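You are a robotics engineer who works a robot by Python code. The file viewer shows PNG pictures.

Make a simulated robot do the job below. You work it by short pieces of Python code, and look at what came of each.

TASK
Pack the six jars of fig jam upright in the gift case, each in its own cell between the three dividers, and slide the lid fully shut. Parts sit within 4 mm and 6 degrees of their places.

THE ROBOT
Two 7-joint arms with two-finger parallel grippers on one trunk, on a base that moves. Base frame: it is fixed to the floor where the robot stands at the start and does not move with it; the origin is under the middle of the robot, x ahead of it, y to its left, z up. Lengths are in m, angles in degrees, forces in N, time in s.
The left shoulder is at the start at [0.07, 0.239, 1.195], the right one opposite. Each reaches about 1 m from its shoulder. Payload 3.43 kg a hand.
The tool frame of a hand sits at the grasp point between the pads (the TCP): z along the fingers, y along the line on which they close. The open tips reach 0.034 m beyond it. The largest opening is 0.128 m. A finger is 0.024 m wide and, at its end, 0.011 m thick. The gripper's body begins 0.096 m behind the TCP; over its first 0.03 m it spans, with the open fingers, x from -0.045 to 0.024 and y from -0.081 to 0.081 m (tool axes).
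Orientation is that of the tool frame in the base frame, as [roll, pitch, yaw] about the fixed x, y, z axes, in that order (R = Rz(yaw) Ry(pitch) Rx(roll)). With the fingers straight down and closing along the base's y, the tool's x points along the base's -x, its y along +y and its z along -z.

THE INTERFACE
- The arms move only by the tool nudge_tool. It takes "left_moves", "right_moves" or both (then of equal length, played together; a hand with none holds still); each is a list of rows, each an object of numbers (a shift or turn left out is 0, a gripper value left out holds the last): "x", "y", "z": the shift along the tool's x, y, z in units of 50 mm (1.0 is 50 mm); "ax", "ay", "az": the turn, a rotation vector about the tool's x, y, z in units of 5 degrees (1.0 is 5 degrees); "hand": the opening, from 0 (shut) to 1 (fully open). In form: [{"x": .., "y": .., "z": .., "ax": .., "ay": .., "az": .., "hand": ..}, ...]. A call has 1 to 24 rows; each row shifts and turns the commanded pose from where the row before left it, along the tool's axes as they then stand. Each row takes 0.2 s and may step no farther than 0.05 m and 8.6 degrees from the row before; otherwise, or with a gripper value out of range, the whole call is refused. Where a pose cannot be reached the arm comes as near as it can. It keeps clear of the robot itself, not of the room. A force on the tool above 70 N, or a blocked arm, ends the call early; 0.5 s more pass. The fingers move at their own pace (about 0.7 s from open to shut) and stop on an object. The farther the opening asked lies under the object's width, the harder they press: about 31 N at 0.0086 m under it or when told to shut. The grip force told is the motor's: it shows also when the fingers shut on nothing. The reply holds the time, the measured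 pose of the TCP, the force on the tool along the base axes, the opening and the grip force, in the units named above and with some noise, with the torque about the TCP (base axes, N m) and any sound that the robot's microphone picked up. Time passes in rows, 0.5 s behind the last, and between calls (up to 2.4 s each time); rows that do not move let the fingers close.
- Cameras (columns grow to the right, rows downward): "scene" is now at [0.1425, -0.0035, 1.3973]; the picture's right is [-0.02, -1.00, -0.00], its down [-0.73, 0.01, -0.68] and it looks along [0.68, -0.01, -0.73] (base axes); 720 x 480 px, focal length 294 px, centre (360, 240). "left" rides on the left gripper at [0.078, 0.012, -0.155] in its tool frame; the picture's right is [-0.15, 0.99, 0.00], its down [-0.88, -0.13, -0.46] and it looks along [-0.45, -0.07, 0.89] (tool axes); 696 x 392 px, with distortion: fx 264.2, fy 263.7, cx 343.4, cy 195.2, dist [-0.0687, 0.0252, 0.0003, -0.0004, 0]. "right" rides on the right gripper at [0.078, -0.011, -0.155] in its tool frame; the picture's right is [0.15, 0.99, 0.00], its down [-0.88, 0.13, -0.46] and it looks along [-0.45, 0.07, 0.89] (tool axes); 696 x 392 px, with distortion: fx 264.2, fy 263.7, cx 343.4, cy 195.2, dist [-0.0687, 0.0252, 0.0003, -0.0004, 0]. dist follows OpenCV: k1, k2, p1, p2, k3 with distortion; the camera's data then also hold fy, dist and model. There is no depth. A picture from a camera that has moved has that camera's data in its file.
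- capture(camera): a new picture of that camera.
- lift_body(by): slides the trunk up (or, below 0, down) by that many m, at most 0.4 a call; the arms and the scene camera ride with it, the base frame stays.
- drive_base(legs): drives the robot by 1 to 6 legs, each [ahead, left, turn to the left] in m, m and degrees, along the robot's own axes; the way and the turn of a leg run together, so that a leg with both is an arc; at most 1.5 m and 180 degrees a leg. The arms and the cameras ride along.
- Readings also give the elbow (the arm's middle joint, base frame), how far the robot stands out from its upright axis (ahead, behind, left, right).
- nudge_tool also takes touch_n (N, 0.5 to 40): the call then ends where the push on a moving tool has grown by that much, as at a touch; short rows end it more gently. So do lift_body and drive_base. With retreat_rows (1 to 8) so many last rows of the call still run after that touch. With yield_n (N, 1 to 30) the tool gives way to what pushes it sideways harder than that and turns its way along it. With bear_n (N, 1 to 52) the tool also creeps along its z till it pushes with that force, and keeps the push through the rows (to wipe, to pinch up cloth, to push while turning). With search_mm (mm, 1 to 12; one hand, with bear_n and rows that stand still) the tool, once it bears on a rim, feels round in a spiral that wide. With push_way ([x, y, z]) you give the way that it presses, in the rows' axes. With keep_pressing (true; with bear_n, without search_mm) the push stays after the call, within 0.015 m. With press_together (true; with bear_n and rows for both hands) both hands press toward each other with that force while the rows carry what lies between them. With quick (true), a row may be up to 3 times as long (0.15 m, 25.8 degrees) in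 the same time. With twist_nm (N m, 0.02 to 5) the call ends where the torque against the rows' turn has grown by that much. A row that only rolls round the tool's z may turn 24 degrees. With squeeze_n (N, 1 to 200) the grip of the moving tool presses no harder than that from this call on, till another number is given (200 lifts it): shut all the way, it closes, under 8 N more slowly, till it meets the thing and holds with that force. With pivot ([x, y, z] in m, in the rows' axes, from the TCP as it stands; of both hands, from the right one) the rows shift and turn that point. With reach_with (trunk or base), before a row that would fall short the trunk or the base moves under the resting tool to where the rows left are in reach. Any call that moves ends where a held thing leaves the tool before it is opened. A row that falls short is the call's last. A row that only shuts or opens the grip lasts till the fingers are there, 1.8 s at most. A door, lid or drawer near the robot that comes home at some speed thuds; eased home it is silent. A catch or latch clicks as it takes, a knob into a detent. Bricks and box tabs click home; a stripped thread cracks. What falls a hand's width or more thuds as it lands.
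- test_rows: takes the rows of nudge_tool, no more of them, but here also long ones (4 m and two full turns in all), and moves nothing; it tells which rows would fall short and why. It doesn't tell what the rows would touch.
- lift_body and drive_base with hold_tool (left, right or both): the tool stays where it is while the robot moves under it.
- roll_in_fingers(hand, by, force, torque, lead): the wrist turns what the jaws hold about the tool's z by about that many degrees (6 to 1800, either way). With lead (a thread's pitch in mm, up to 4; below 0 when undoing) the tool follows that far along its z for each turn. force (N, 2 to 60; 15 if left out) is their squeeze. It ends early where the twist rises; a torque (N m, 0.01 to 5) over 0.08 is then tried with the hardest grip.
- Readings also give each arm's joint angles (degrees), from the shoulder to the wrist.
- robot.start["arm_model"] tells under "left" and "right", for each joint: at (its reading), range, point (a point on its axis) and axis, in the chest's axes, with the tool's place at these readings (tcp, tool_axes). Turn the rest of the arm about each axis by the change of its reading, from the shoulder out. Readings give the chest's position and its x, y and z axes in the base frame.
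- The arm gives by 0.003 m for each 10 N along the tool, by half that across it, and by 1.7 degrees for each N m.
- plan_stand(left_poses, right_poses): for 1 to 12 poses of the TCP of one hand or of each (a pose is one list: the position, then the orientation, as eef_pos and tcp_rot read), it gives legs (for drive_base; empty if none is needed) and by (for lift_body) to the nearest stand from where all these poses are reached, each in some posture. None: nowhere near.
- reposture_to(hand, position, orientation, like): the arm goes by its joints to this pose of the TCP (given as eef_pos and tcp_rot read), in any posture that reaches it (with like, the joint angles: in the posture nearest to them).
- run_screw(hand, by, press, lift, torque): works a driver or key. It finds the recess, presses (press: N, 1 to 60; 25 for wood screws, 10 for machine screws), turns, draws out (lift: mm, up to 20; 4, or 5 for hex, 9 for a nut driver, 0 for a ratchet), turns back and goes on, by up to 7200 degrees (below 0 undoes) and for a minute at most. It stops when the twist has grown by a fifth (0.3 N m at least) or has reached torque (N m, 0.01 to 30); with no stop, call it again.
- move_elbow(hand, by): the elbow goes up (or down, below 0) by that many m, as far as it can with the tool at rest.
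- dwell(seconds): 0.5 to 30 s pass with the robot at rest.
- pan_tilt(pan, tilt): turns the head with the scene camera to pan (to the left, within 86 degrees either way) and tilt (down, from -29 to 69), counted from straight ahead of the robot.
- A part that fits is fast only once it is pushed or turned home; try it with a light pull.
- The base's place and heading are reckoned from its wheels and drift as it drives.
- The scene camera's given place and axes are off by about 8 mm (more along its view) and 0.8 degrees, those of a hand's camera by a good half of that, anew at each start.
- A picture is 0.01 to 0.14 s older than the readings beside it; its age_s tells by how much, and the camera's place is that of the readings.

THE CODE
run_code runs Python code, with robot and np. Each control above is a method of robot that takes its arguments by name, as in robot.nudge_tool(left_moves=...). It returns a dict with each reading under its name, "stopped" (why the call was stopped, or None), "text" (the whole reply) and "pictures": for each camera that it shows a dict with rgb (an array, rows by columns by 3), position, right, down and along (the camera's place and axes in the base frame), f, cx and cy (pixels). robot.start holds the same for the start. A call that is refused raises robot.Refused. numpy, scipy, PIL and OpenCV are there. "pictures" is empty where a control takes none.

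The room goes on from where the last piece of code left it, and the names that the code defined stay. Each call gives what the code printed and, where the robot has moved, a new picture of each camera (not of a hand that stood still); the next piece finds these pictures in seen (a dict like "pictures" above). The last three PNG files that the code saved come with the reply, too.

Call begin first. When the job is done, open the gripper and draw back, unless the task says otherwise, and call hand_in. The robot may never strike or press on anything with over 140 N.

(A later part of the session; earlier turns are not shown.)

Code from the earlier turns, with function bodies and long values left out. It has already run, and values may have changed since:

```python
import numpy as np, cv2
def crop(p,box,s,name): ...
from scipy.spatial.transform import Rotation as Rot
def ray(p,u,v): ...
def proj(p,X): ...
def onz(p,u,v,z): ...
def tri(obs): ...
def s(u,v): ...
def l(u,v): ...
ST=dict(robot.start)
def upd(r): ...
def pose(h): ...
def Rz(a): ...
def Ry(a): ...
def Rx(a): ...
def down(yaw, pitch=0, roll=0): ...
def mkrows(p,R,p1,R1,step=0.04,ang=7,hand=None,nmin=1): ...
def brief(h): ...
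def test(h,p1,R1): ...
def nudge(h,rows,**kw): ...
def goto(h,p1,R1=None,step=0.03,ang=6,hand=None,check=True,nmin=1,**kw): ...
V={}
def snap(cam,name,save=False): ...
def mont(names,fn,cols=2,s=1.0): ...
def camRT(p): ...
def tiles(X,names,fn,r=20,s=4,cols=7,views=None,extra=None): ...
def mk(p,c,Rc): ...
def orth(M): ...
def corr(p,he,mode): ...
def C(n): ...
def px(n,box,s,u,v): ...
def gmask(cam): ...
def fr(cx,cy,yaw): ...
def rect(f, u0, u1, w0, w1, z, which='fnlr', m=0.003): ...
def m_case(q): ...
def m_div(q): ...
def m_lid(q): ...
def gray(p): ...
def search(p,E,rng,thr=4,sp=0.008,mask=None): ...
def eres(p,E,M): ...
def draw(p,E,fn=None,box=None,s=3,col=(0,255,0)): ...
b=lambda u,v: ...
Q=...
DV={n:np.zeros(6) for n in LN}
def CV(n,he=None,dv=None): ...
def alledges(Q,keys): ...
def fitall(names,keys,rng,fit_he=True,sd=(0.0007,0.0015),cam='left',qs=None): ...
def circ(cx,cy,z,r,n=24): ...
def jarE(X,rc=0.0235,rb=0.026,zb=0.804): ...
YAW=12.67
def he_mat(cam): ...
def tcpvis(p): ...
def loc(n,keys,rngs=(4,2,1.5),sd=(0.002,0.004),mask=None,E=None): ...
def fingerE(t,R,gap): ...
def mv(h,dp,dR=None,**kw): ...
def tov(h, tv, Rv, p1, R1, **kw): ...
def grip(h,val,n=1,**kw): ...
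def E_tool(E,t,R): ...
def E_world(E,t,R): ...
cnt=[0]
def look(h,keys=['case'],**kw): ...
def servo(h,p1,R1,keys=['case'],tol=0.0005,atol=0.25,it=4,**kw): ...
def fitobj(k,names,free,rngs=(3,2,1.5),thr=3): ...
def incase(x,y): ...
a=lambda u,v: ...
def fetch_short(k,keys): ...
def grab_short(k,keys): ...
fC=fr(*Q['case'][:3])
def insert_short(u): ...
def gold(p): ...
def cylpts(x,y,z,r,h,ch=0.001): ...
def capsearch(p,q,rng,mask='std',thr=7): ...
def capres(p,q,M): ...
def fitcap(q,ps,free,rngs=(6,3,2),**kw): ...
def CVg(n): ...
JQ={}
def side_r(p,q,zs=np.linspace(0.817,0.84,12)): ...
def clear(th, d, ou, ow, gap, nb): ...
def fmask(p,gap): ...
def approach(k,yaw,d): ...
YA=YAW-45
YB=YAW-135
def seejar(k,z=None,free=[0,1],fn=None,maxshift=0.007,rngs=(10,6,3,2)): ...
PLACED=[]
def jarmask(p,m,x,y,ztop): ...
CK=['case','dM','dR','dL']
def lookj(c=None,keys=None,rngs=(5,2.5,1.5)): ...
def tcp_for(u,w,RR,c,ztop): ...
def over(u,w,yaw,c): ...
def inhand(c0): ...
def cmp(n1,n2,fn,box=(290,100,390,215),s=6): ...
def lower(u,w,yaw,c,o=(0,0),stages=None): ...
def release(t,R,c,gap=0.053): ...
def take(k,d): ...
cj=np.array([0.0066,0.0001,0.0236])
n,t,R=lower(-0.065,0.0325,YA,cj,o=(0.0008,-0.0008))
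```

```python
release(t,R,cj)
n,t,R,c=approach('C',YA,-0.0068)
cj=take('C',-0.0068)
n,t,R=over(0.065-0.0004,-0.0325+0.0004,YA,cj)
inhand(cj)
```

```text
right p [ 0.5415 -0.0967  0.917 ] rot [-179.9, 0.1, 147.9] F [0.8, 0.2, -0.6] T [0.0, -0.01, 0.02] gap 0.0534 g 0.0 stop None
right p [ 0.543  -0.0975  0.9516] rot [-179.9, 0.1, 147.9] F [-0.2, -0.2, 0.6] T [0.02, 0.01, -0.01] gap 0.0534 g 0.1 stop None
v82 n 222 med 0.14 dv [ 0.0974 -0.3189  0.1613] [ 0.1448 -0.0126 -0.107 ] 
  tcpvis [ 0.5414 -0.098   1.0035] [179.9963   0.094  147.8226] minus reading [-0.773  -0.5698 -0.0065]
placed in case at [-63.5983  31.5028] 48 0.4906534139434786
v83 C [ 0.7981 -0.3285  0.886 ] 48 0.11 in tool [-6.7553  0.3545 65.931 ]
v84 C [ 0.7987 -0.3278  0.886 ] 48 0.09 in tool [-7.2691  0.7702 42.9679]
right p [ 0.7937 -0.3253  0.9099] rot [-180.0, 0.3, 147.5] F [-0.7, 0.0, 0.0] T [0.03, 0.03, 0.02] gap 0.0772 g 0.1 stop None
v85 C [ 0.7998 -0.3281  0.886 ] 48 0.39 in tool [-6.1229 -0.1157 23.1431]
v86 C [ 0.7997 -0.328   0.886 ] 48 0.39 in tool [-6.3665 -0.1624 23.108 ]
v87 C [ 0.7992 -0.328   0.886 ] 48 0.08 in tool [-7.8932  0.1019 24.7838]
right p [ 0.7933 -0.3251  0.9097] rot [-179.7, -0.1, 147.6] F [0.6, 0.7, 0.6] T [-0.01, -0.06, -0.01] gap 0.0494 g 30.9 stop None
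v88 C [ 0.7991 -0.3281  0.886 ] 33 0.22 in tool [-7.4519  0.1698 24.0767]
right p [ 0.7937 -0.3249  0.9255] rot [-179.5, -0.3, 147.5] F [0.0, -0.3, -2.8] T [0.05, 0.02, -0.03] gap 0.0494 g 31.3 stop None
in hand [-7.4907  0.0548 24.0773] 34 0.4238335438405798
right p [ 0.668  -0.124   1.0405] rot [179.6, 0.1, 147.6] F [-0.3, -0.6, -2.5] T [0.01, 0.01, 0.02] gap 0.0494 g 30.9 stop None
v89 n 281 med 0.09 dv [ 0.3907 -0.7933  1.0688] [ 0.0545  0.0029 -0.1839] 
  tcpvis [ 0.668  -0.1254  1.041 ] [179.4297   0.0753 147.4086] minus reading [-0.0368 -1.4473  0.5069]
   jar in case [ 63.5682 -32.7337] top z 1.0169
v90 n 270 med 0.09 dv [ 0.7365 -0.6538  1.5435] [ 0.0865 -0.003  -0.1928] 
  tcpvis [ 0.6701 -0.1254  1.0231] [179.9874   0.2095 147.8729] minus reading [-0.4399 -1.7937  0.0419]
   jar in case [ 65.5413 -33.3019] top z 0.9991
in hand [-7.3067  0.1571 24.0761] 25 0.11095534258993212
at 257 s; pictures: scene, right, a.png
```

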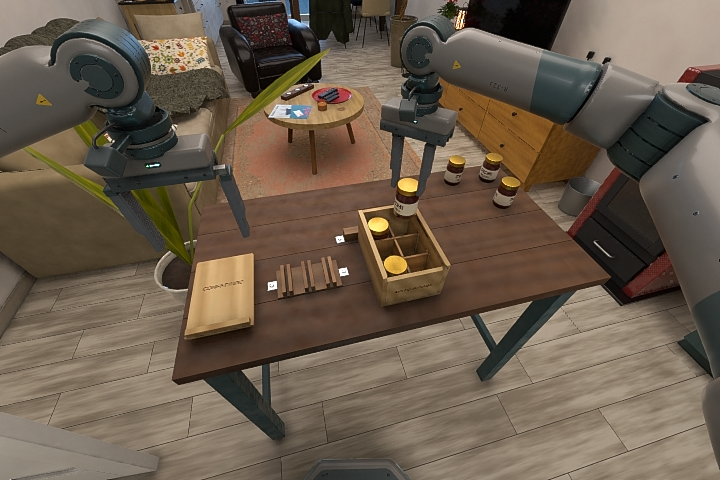

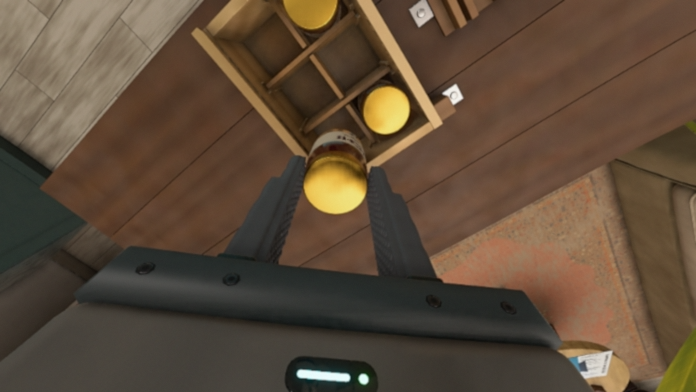

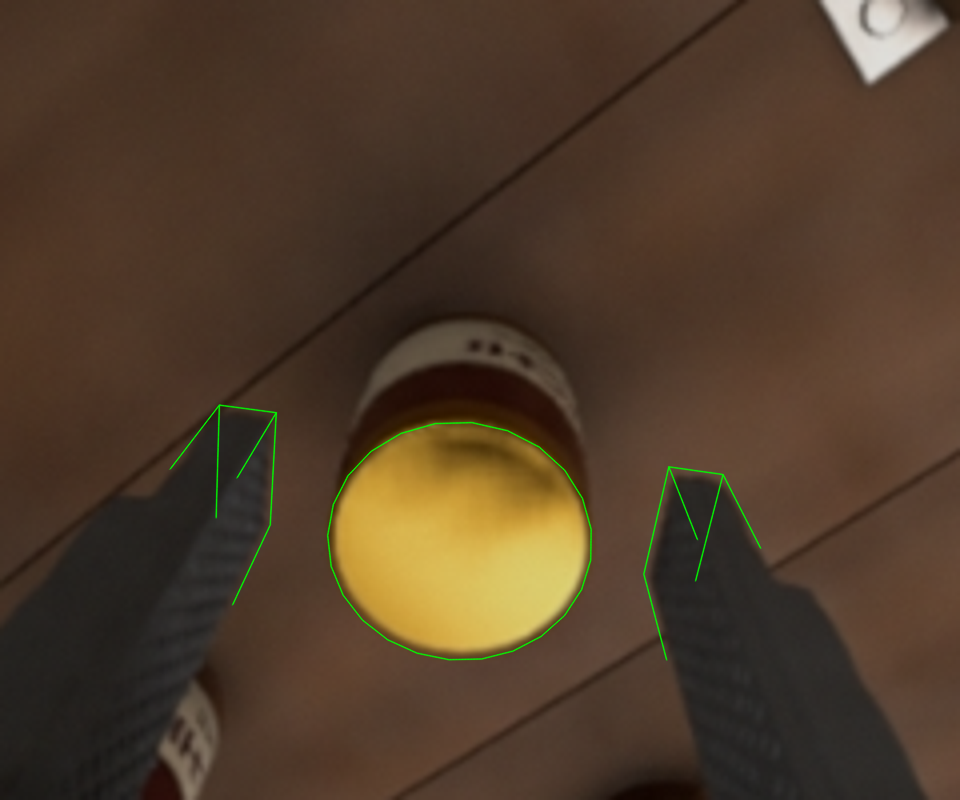

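```python
cj=np.array([-0.0073,0.0001,0.0238])
n,t,R=lower(0.065,-0.0325,YA,cj,o=(-0.0007,0.0004))
crop(V[n],(170,20,520,290),3.5,'a.png')
```

```text
v91 n 269 med 0.09 dv [ 0.7409 -0.6635  1.543 ] [ 0.0878 -0.0013 -0.1877] 
  tcpvis [ 0.6701 -0.1254  1.0231] [179.9871   0.2074 147.8779] minus reading [-0.4366 -1.7932  0.0383]
   jar in case [ 65.3868 -33.2428] top z 0.9994
right p [ 0.6698 -0.1232  1.0043] rot [180.0, 0.3, 148.0] F [0.5, 0.5, -2.8] T [0.03, 0.0, -0.04] gap 0.0494 g 30.6 stop None
v92 n 256 med 0.09 dv [ 0.4576 -1.3579 -0.1658] [ 0.0326  0.0056 -0.0732] 
  tcpvis [ 0.67   -0.125   1.0044] [179.9996   0.174  147.8479] minus reading [ 0.1829 -1.8108  0.0888]
   jar in case [ 65.3758 -32.8488] top z 0.9806
right p [ 0.6677 -0.1252  0.9807] rot [-179.9, 0.2, 148.0] F [0.5, 0.0, -3.5] T [0.03, 0.04, -0.03] gap 0.0494 g 31.0 stop None
v93 n 244 med 0.08 dv [-0.3196 -1.2901  1.1642] [ 0.1035  0.0588 -0.1583] 
  tcpvis [ 0.6683 -0.1253  0.9808] [-179.8305    0.1242  147.8778] minus reading [ 0.6466 -0.1177  0.1089]
   jar in case [ 63.6504 -32.8222] top z 0.957
right p [ 0.6683 -0.1236  0.9529] rot [-179.9, 0.2, 148.0] F [-1.0, -0.6, -2.7] T [-0.03, 0.02, 0.02] gap 0.0494 g 31.5 stop None
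v94 n 238 med 0.09 dv [ 1.1411 -1.9407  0.2773] [-0.0043 -0.0065 -0.1555] 
  tcpvis [ 0.6689 -0.1245  0.9532] [-179.9205    0.075   147.8732] minus reading [ 0.6282 -0.9064  0.2868]
   jar in case [ 64.4071 -32.1177] top z 0.9294
right p [ 0.6691 -0.1228  0.9363] rot [-179.8, 0.2, 148.0] F [0.7, 0.7, -2.7] T [0.01, 0.04, 0.01] gap 0.0494 g 31.0 stop None
v95 n 232 med 0.09 dv [-0.2752 -1.7947 -0.2593] [-0.0052  0.0513 -0.0841] 
  tcpvis [ 0.6684 -0.1244  0.9368] [-179.8813    0.0864  147.8647] minus reading [-0.7195 -1.5776  0.458 ]
   jar in case [ 63.892  -31.8877] top z 0.913
right p [ 0.669  -0.1228  0.9228] rot [-179.8, 0.2, 148.0] F [-0.2, -0.5, -2.5] T [0.0, 0.03, 0.04] gap 0.0494 g 31.0 stop None
v96 n 226 med 0.10 dv [ 0.2961 -1.5412 -0.1044] [ 0.0557  0.0017 -0.12  ] 
  tcpvis [ 0.6692 -0.1241  0.9225] [-179.8457    0.1084  147.8459] minus reading [ 0.2403 -1.2554 -0.2719]
   jar in case [ 64.7959 -31.7805] top z 0.8987
STOPPED: stopped in row 6 (right hand): the force on the tool changed by as much as was asked; the commanded pose now lies on the row's line, as far along as the tool got
right p [ 0.6684 -0.1219  0.9186] rot [-179.8, 0.2, 148.0] F [0.4, -1.0, -2.6] T [0.0, -0.01, 0.02] gap 0.0494 g 31.0 stop stopped in row 6 (right hand): the force on the tool changed by as much as was asked; the commanded pose now lies on the row's line, as far along as the tool got
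v97 n 223 med 0.11 dv [ 1.2323 -1.5484  0.0135] [ 0.0163  0.0394 -0.1083] 
  tcpvis [ 0.6686 -0.1249  0.9182] [-179.8262    0.1585  147.8623] minus reading [ 0.1706 -2.9628 -0.3847]
   jar in case [ 63.9761 -32.4403] top z 0.8944
at 267 s; pictures: scene, right, a.png
```

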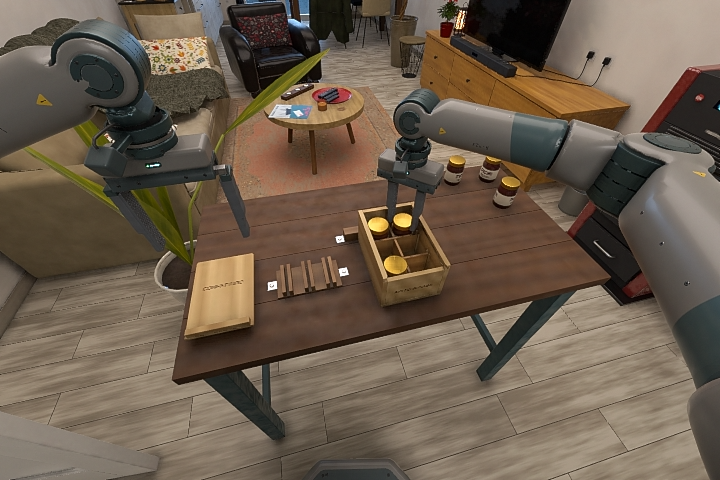

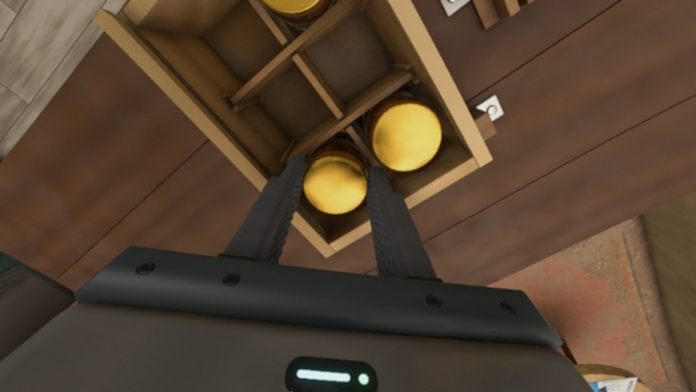

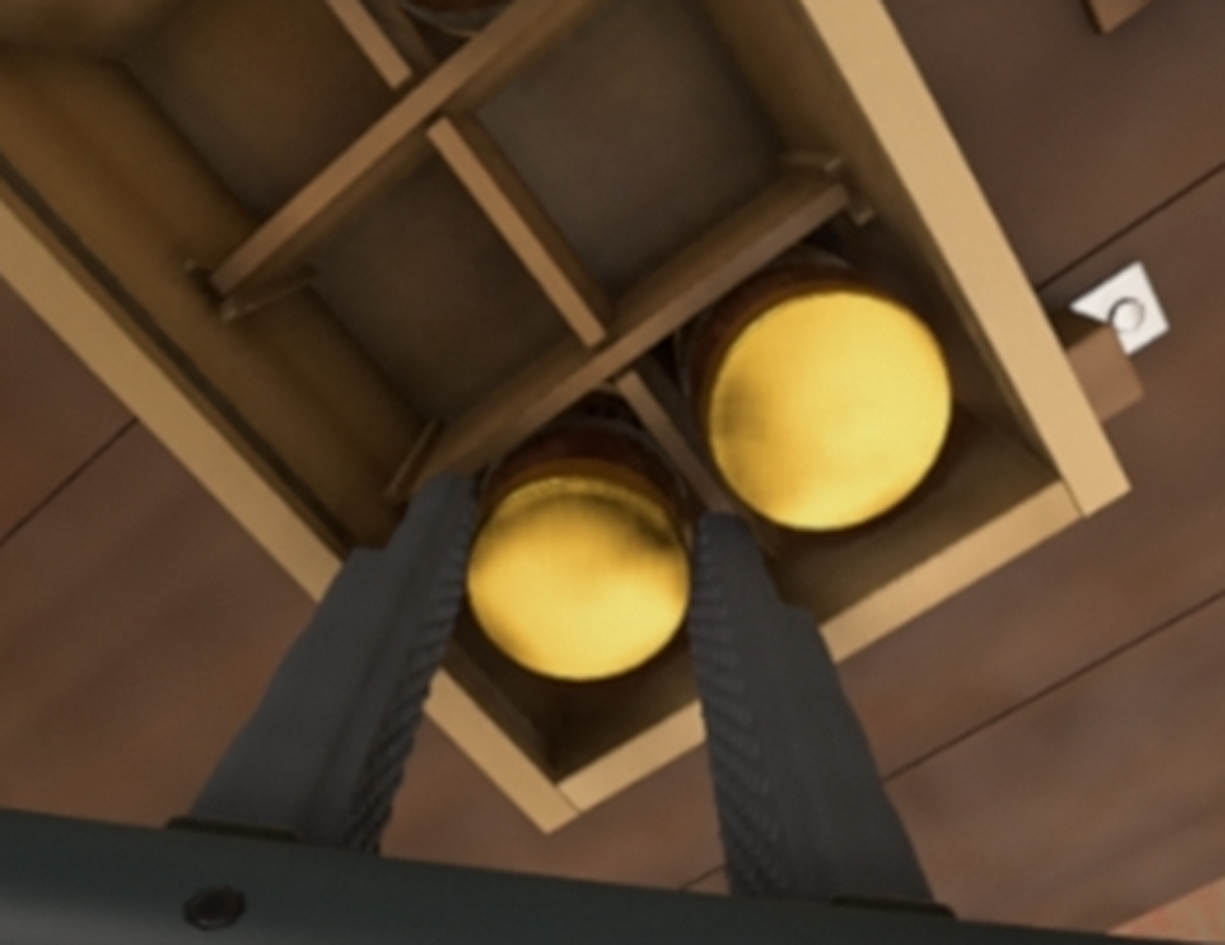

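```python
release(t,R,cj)
S=seen['scene']
for nm,uv,z in [('legL',(277,437),0),('legR',(484,379),0),('basefront',(355,459),0.2),('basefront',(355,459),0.3),('cornerL',(173,377),.805),('cornerR',(609,277),.805)]:print(nm,onz(S,*uv,z))
def pl(p_,R_):return [*map(float,p_),*map(float,Rot.from_matrix(R_).as_euler('xyz',degrees=True))]
poses=[pl([*JQ[k][:2],z],down(-45)) for k in 'DEF' for z in (0.91,1.02)]
r=robot.plan_stand(right_poses=poses);print(r['text'])
poses+=[pl(fC(-0.065,-0.0325,z),down(YB)) for z in(0.915,1.04)]+[pl(fC(0,w,0.915),down(YAW-90)) for w in(-.0325,.0325)]
r=robot.plan_stand(right_poses=poses);print(r['text'])
print(robot.dwell(seconds=0.5)['text'])
```

```text
right p [ 0.6678 -0.1227  0.9192] rot [-179.8, 0.2, 148.0] F [-0.4, -0.4, 0.5] T [-0.01, 0.0, -0.01] gap 0.0532 g 0.1 stop None
right p [ 0.669  -0.1221  0.9549] rot [-179.7, 0.2, 148.0] F [0.5, 0.1, -0.2] T [0.03, 0.0, -0.02] gap 0.0532 g 0.1 stop None
v98 n 282 med 0.08 dv [ 0.3566 -1.2372  0.3189] [ 0.0394 -0.0183 -0.0727] 
  tcpvis [ 0.6685 -0.1239  1.0036] [-179.8623    0.0884  147.9066] minus reading [ 0.021  -0.51   -0.3703]
placed in case at [ 63.9475 -31.8288] 48 0.5447236912992537
legL [0.3751 0.3263 0.    ]
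legR [ 0.5798 -0.569   0.    ]
basefront [0.2765 0.0126 0.2   ]
basefront [0.2654 0.0115 0.3   ]
cornerL [0.3424 0.3544 0.805 ]
cornerR [ 0.5607 -0.6229  0.805 ]
legs: [[0.3, -0.15, 0.0]]
by: 0.0
legs: [[0.3, -0.225, 0.0]]
by: 0.0
time_s: 271.3
left_eef_pos: [0.4981, 0.2521, 1.0457]
left_tcp_rot: [-179.7, 0.0, -167.5]
left_contact_force: [-0.1, -0.9, 1.1]
left_mean force: [-0.17, -0.2, 0.09]
left_ft_torque: [-0.03, 0.01, 0.0]
left_finger_gap: 0.1277
left_gripper_force: 0.0
left_joint angles: [87.1, 50.5, -70.4, 122.3, -82.3, 105.4, -95.0]
left_elbow: [0.3654, 0.554, 1.191]
right_eef_pos: [0.6685, -0.1235, 1.0041]
right_tcp_rot: [-179.7, 0.2, 148.0]
right_contact_force: [-0.4, 0.5, 0.1]
right_mean force: [-0.27, 0.01, 0.07]
right_ft_torque: [0.0, 0.02, 0.0]
right_finger_gap: 0.0532
right_gripper_force: 0.2
right_joint angles: [90.5, 25.8, -83.1, 86.3, -90.4, 97.2, -87.5]
right_elbow: [0.4685, -0.3964, 1.2036]
trunk travel left (down, up): [-0.675, 0.265]
robot x, y, heading: [0.0033, 0.0024, -0.0]
stands out: [0.723, 0.299, 0.63, 0.472]
chest position: [0.0047, 0.0009, 1.1952]
chest axes: [[1.0, 0.0, -0.0044], [0.0, 1.0, -0.0007], [0.0044, 0.0007, 1.0]]
head pan, tilt: [-1.0, 46.7]
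at 271 s; pictures: scene, right
```

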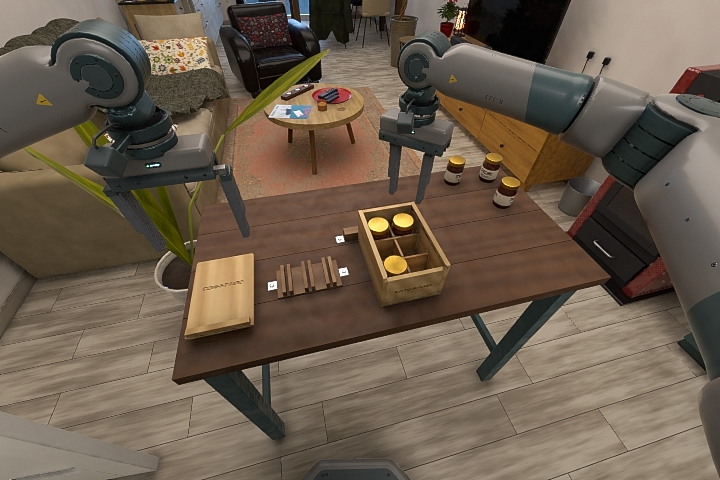

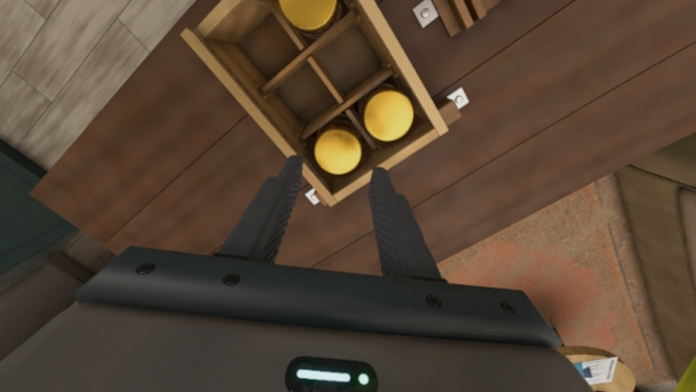

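```python
upd(robot.pan_tilt(pan=-70,tilt=50));snap('scene','SR')
upd(robot.pan_tilt(pan=70,tilt=50));snap('scene','SL')
upd(robot.pan_tilt(pan=0,tilt=48))
mont(['SL','SR'],'m.png')
```

```text
at 278 s; pictures: scene, m.png
```

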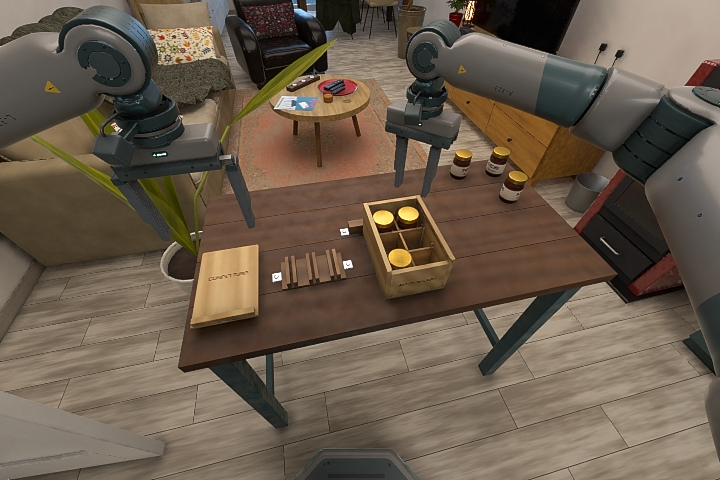

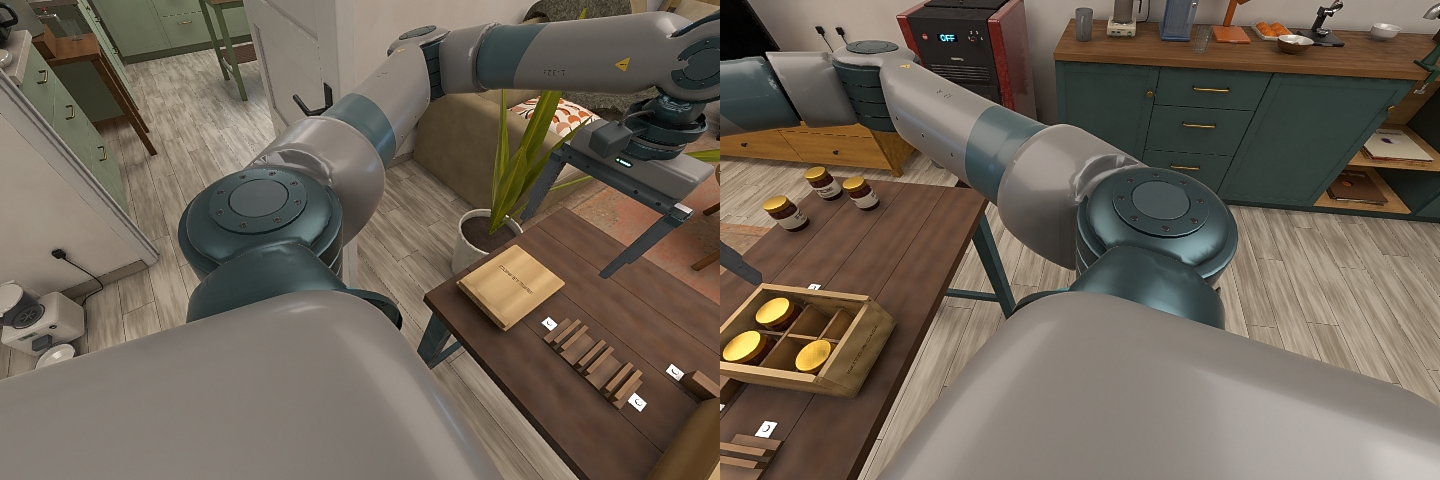

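```python
S=seen['scene'];print('door foot',onz(S,165,445,0),onz(S,160,456,0))
mv('right',[-0.05,0,0.03]);brief('right')
r=upd(robot.drive_base(legs=[[0.17,-0.24,0],[0,0,12.7]]));print(r['text'])
```

```text
door foot [ 0.3098  0.7651 -0.    ] [0.2749 0.7688 0.    ]
right p [ 0.6181 -0.1233  1.0333] rot [-179.8, 0.2, 148.0] F [0.3, -0.3, 0.2] T [-0.02, 0.01, -0.02] gap 0.0532 g 0.0 stop None
time_s: 281.5
left_eef_pos: [0.6026, 0.1082, 1.0463]
left_tcp_rot: [-179.9, 0.1, -154.9]
left_contact_force: [0.0, -0.2, 0.2]
left_ft_torque: [0.0, 0.01, -0.01]
left_finger_gap: 0.1277
left_gripper_force: 0.0
left_joint angles: [87.1, 50.5, -70.4, 122.3, -82.4, 105.4, -95.0]
left_elbow: [0.4061, 0.3712, 1.1894]
right_eef_pos: [0.8008, -0.2315, 1.0327]
right_tcp_rot: [-179.7, 0.1, 160.7]
right_contact_force: [0.8, 0.4, -0.4]
right_ft_torque: [0.02, 0.0, 0.01]
right_finger_gap: 0.0532
right_gripper_force: 0.0
right_joint angles: [92.3, 28.9, -81.4, 96.7, -87.2, 99.6, -79.8]
right_elbow: [0.7112, -0.5521, 1.2134]
trunk travel left (down, up): [-0.675, 0.265]
robot x, y, heading: [0.1715, -0.2425, 12.5]
stands out: [0.674, 0.299, 0.628, 0.493]
chest position: [0.1749, -0.246, 1.193]
chest axes: [[0.9756, 0.2193, -0.0045], [-0.2193, 0.9757, 0.0005], [0.0045, 0.0005, 1.0]]
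head pan, tilt: [0.1, 47.9]
at 282 s; pictures: scene, right, left
```

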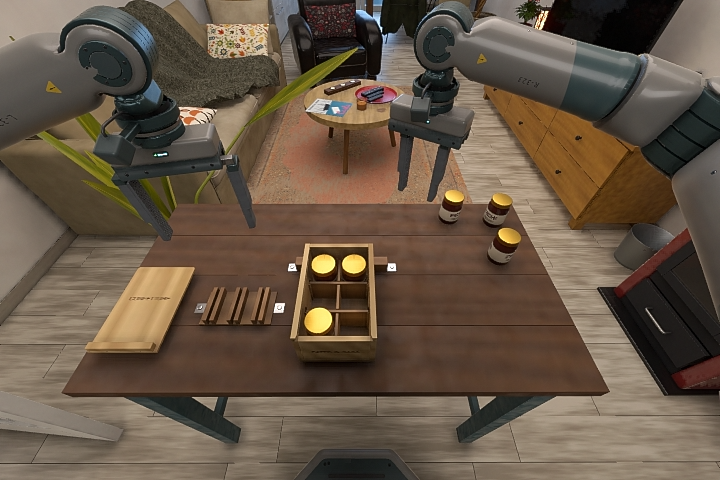

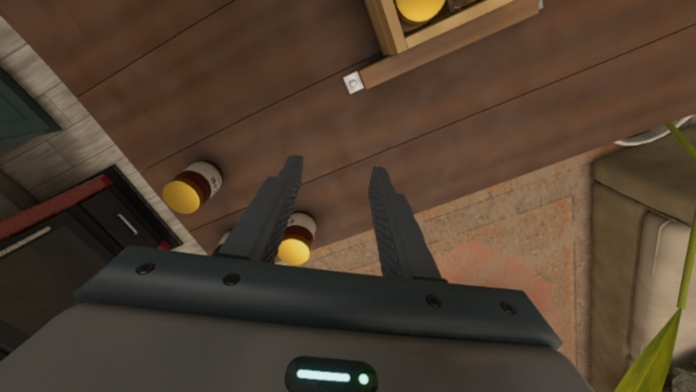

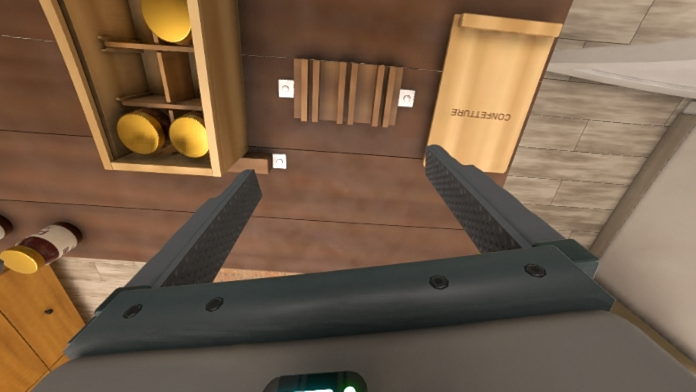

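```python
def reloc(n):
    # move all models so that they agree with the readings of view n
    d=DV[n];p0=CV(n,None,np.zeros(6));c=p0['position'];a=-np.degrees(d[5])
    def T(xy):return (Rz(a)@(np.r_[xy,0]-(c+d[:3]))+c)[:2]
    for k in Q:Q[k][:2]=T(Q[k][:2]);Q[k][2]+=a
    for k in JQ:JQ[k][:2]=T(JQ[k][:2])
    for x in PLACED:x[:2]=T(x[:2])
    DV[n]=np.zeros(6);print('case now',Q['case'][:3])
goto('right',[0.64,-0.14,1.03],down(YAW-45),hand=0.6)
cnt[0]+=1;n='v%d'%cnt[0];snap('right',n)
m=fmask(CV(n),0.077)
loc(n,['case'],rngs=(10,6,3,1.5),sd=(0.01,0.01),mask=m);reloc(n)
n,t,R=lookj();draw(CV(n),alledges(Q,CK),'a.png',(130,0,560,290),3)
YAW=Q['case'][2];YA=YAW-45;YB=YAW-135;fC=fr(*Q['case'][:3])
def tpath(h,pts):
    p_,R_=pose(h);rows=[]
    for p1,R1 in pts:
        rows+=mkrows(p_,R_,p1,R1,1,170);p_,R_=np.array(p1),R1
    print(robot.test_rows(**{h+'_moves':rows})['text'][:400])
for k in 'DEF':tpath('right',[([*JQ[k][:2],1.04],down(-45)),([*JQ[k][:2],0.905],down(-45))])
tpath('right',[(fC(-0.06,-0.028,1.04),down(YB)),(fC(-0.06,-0.028,0.91),down(YB))])
for w in(-.0325,.0325):tpath('right',[(fC(0,w,1.04),down(YAW-90)),(fC(0,w,0.91),down(YAW-90))])
```

```text
v99 n 200 med 0.12 dv [-1.0405 -0.0612  1.1791] [ 0.0981 -0.0605 -0.0772] 
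  tcpvis [ 0.6406 -0.1392  1.0312] [179.969   -0.1297 147.4219] minus reading [-0.2981  0.1725  0.3209]
case now [ 0.6063 -0.111  12.7394]
v100 n 314 med 0.11 dv [0.2364 0.0231 1.2165] [ 0.1033 -0.0185 -0.0206] 
  tcpvis [ 0.6418 -0.1391  1.0312] [179.9871  -0.1678 147.4784] minus reading [0.8997 0.3417 0.3027]
every row is in reach
every row is in reach
every row is in reach
every row is in reach
every row is in reach
every row is in reach
at 284 s; pictures: scene, right, a.png
```

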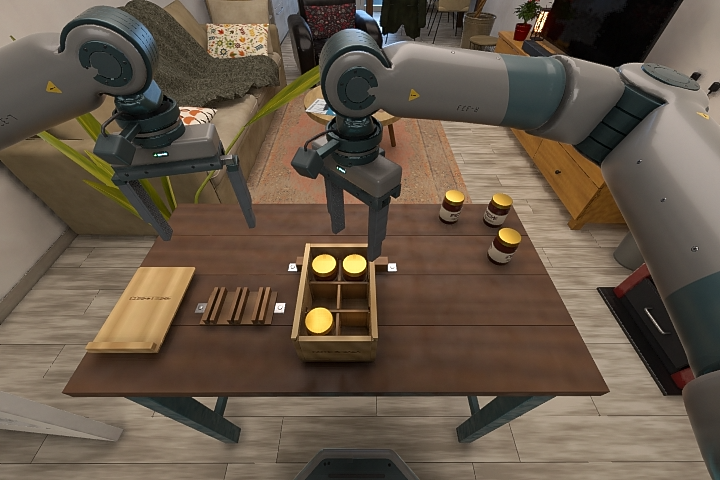

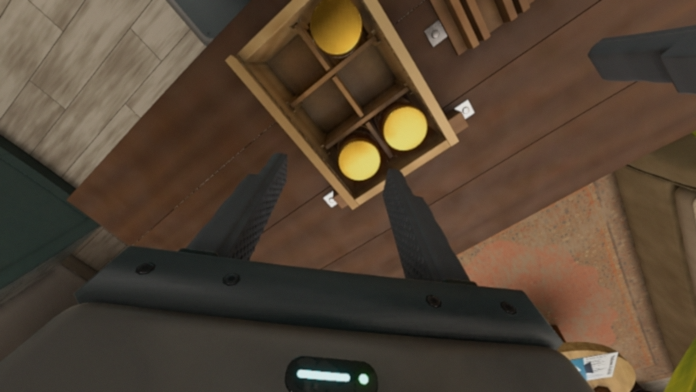

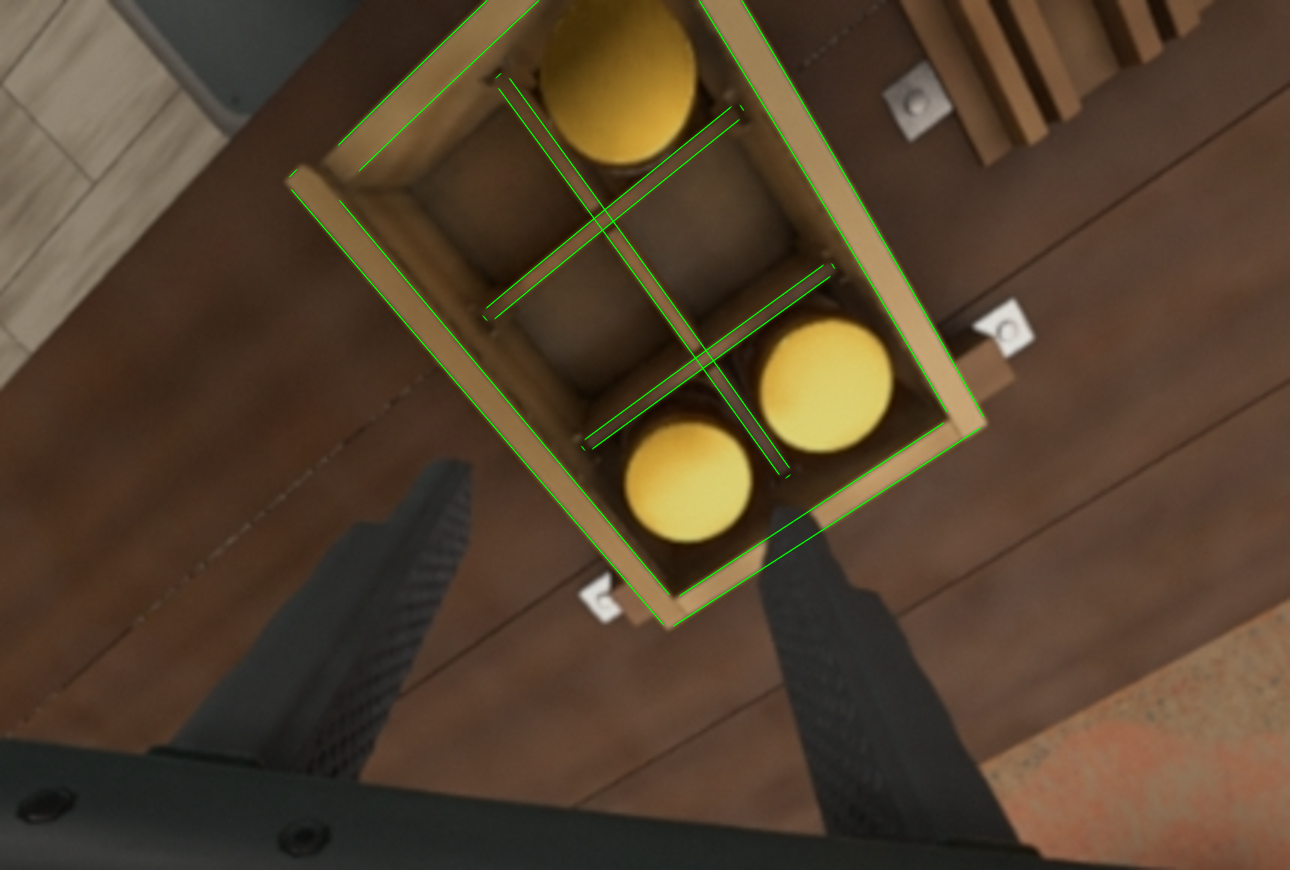

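```python
goto('left',[0.53,0.25,1.05],down(YAW));brief('left');print(ST['left_elbow'])
n,t,R,c=approach('D',-32,-0.0070)
cj=take('D',-0.0070)
n,t,R=over(-0.065+0.0004,-0.0325+0.0002,YB,cj)
inhand(cj)
```

```text
left p [0.5296 0.2472 1.049 ] rot [-180.0, -0.2, -167.2] F [0.8, -0.3, -1.1] T [0.01, 0.03, 0.01] gap 0.1277 g 0.0 stop None
[0.2573, 0.4269, 1.1981]
v101 D [ 0.8421 -0.4604  0.886 ] 48 0.26 in tool [-6.8126 -1.959  64.5197]
v102 D [ 0.8405 -0.4612  0.886 ] 48 0.15 in tool [-6.9248  0.3894 44.4594]
right p [ 0.8353 -0.4554  0.9111] rot [179.9, 0.0, 148.1] F [-0.3, 1.0, 0.3] T [0.0, -0.03, -0.01] gap 0.0771 g 0.0 stop None
v103 D [ 0.8409 -0.4586  0.886 ] 48 0.09 in tool [-7.0215 -0.689  22.9899]
v104 D [ 0.8415 -0.459   0.886 ] 47 0.21 in tool [-7.337  -0.6964 22.7434]
right p [ 0.8356 -0.455   0.9114] rot [-179.7, -0.4, 147.7] F [-1.0, -0.2, 0.5] T [-0.03, 0.09, -0.04] gap 0.0494 g 31.2 stop None
v105 D [ 0.8428 -0.4584  0.886 ] 33 0.41 in tool [-8.2846  0.3489 24.6747]
right p [ 0.8354 -0.4551  0.9227] rot [-179.7, -0.3, 147.7] F [0.4, 0.7, -2.6] T [0.02, 0.01, -0.03] gap 0.0494 g 31.1 stop None
in hand [-8.3391  0.2682 24.6748] 34 0.1295127454286602
right p [ 0.5548 -0.1471  1.0422] rot [-179.9, -0.3, 58.1] F [0.3, 0.6, -2.8] T [0.01, -0.02, -0.02] gap 0.0494 g 30.7 stop None
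v106 n 282 med 0.10 dv [-0.1451  1.0965 -0.5885] [ 0.0738 -0.0792 -0.0708] 
  tcpvis [ 0.5551 -0.1469  1.042 ] [179.9861  -0.2855  58.1129] minus reading [ 0.3302  0.1714 -0.1569]
   jar in case [-63.3551 -29.7878] top z 1.0173
v107 n 275 med 0.09 dv [ 0.5002  0.5524 -0.2365] [ 0.0245 -0.0934 -0.0395] 
  tcpvis [ 0.553  -0.1507  1.0244] [179.8717  -0.3432  57.6508] minus reading [ 0.9514  0.9358 -0.3606]
   jar in case [-66.3003 -32.9239] top z 0.9997
in hand [-7.138  -0.1805 24.6796] 27 0.2518249021685506
at 306 s; pictures: scene, right, left, a.png
```

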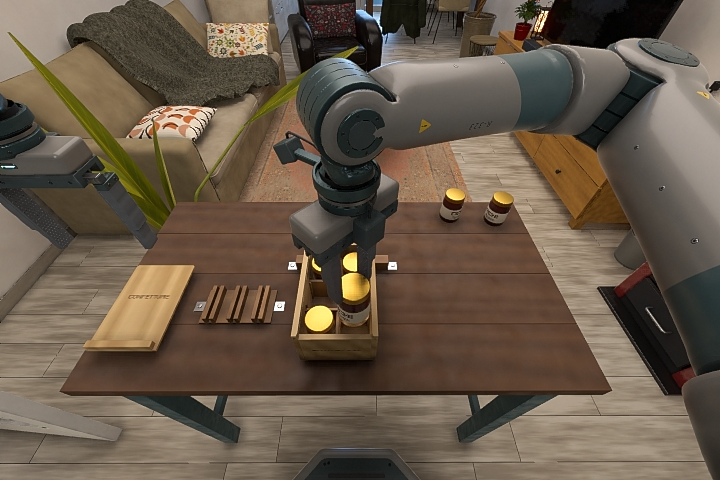

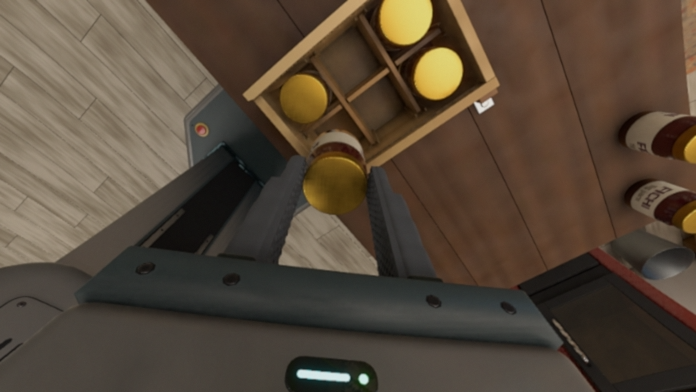

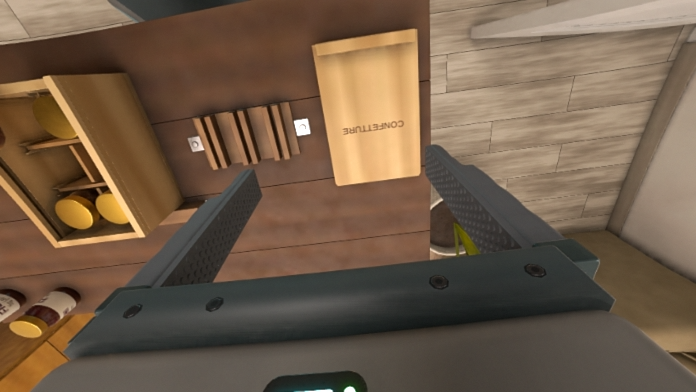

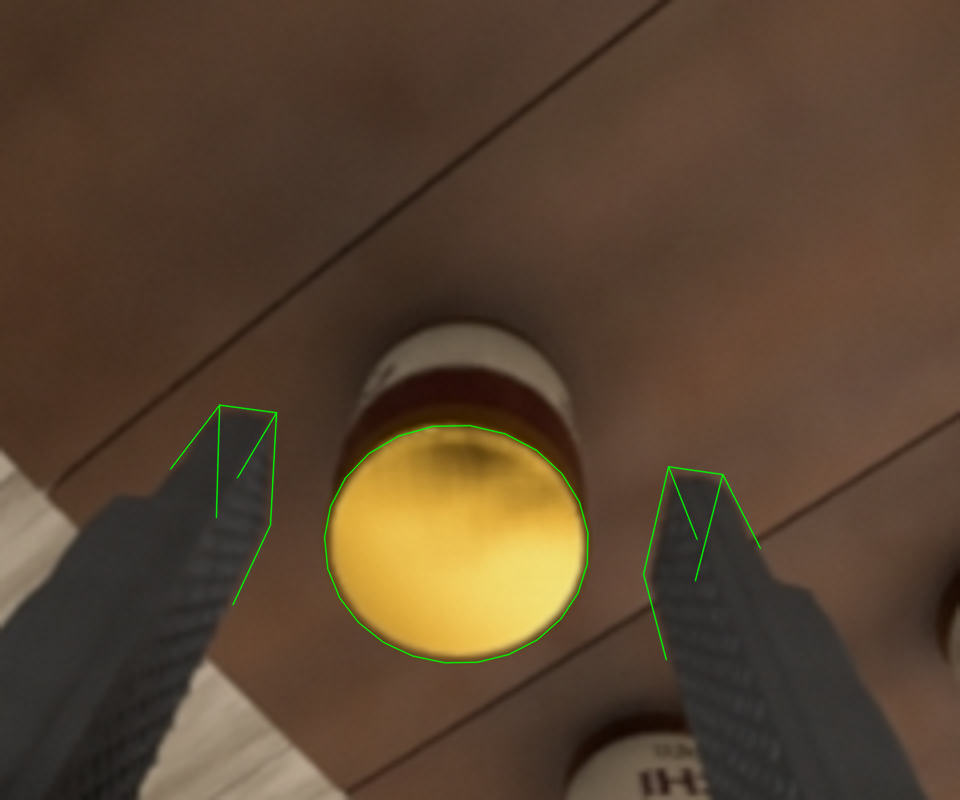

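```python
cmp('v105','tmp','b.png',box=(290,115,390,230),s=5)
cj=np.array([-0.0076,0.0001,0.0238])
n,t,R=lookj(cj);e=fC(-0.0647,-0.0324,0.9985)-(t+R@cj);mv('right',e*0.7)
n,t,R=lower(-0.065,-0.0325,YB,cj,o=(0.0006,0.0001))
crop(V[n],(170,20,520,290),3.5,'a.png')
```

```text
v108 n 275 med 0.10 dv [ 0.4962  0.5892 -0.2282] [ 0.0168 -0.0929 -0.036 ] 
  tcpvis [ 0.553  -0.1507  1.0245] [179.868   -0.3364  57.6543] minus reading [ 0.9502  0.9486 -0.3424]
   jar in case [-65.9952 -32.2573] top z 1.0006
v109 n 275 med 0.10 dv [ 0.5023  0.4447 -0.1256] [ 0.0327 -0.0881 -0.0392] 
  tcpvis [ 0.5529 -0.1509  1.0244] [179.8894  -0.3299  57.646 ] minus reading [ 0.9872  0.8265 -0.2348]
   jar in case [-66.1146 -32.4549] top z 1.0005
right p [ 0.5544 -0.1512  1.0027] rot [-179.9, -0.3, 57.7] F [0.3, 0.4, -3.0] T [-0.01, 0.01, 0.04] gap 0.0494 g 31.1 stop None
v110 n 261 med 0.11 dv [0.1574 0.7146 1.3033] [ 0.0375 -0.1146 -0.0755] 
  tcpvis [ 0.5551 -0.1497  1.0027] [179.9182  -0.297   57.6198] minus reading [0.6983 1.4821 0.0288]
   jar in case [-63.7237 -31.8142] top z 0.9789
right p [ 0.5535 -0.1512  0.9818] rot [-179.9, -0.3, 57.7] F [0.1, -0.1, -2.3] T [0.04, -0.03, -0.01] gap 0.0494 g 30.7 stop None
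v111 n 251 med 0.12 dv [-0.3692  1.7841  0.1735] [ 0.1112 -0.0778 -0.077 ] 
  tcpvis [ 0.5544 -0.1507  0.9813] [179.9409  -0.3454  57.6261] minus reading [ 0.8947  0.4999 -0.4657]
   jar in case [-64.6183 -32.5967] top z 0.9575
right p [ 0.5531 -0.1521  0.9543] rot [-179.9, -0.3, 57.7] F [0.9, 0.1, -3.2] T [0.02, -0.01, 0.0] gap 0.0494 g 31.0 stop None
v112 n 232 med 0.10 dv [ 0.2631  1.4493 -0.4462] [ 0.0694 -0.0737 -0.0876] 
  tcpvis [ 0.5541 -0.1507  0.9538] [179.9249  -0.2234  57.6422] minus reading [ 1.0052  1.4499 -0.5185]
   jar in case [-64.9195 -32.526 ] top z 0.93
right p [ 0.5539 -0.1525  0.9354] rot [-179.9, -0.3, 57.7] F [-0.4, -0.5, -2.3] T [0.0, -0.02, -0.03] gap 0.0494 g 31.0 stop None
v113 n 223 med 0.10 dv [ 0.681   1.1667 -0.0743] [ 0.0702 -0.028  -0.0494] 
  tcpvis [ 0.5547 -0.151   0.9358] [179.9389  -0.1937  57.6306] minus reading [0.8291 1.5209 0.3963]
   jar in case [-64.3975 -32.988 ] top z 0.912
right p [ 0.554  -0.1519  0.9232] rot [-179.9, -0.2, 57.7] F [-0.4, 0.0, -2.6] T [0.03, 0.0, -0.02] gap 0.0494 g 31.1 stop None
v114 n 218 med 0.10 dv [ 0.5593  1.1137 -0.4643] [ 0.0193 -0.0847 -0.0186] 
  tcpvis [ 0.5542 -0.1505  0.9239] [179.9458  -0.2013  57.628 ] minus reading [0.2049 1.388  0.6875]
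   jar in case [-64.8058 -32.4124] top z 0.9001
STOPPED: stopped in row 8 (right hand): the force on the tool changed by as much as was asked; the commanded pose now lies on the row's line, as far along as the tool got
right p [ 0.5542 -0.1508  0.9168] rot [-179.8, -0.3, 57.7] F [0.2, -0.3, -3.3] T [-0.01, 0.0, 0.01] gap 0.0494 g 30.7 stop stopped in row 8 (right hand): the force on the tool changed by as much as was asked; the commanded pose now lies on the row's line, as far along as the tool got
v115 n 211 med 0.09 dv [ 0.2807 -0.0076 -0.5625] [-0.0383  0.0247  0.0018] 
  tcpvis [ 0.5545 -0.1507  0.9176] [179.9709  -0.1693  57.6075] minus reading [0.2863 0.1329 0.8415]
   jar in case [-64.5842 -32.6258] top z 0.8938
at 317 s; pictures: scene, right, b.png, a.png
```

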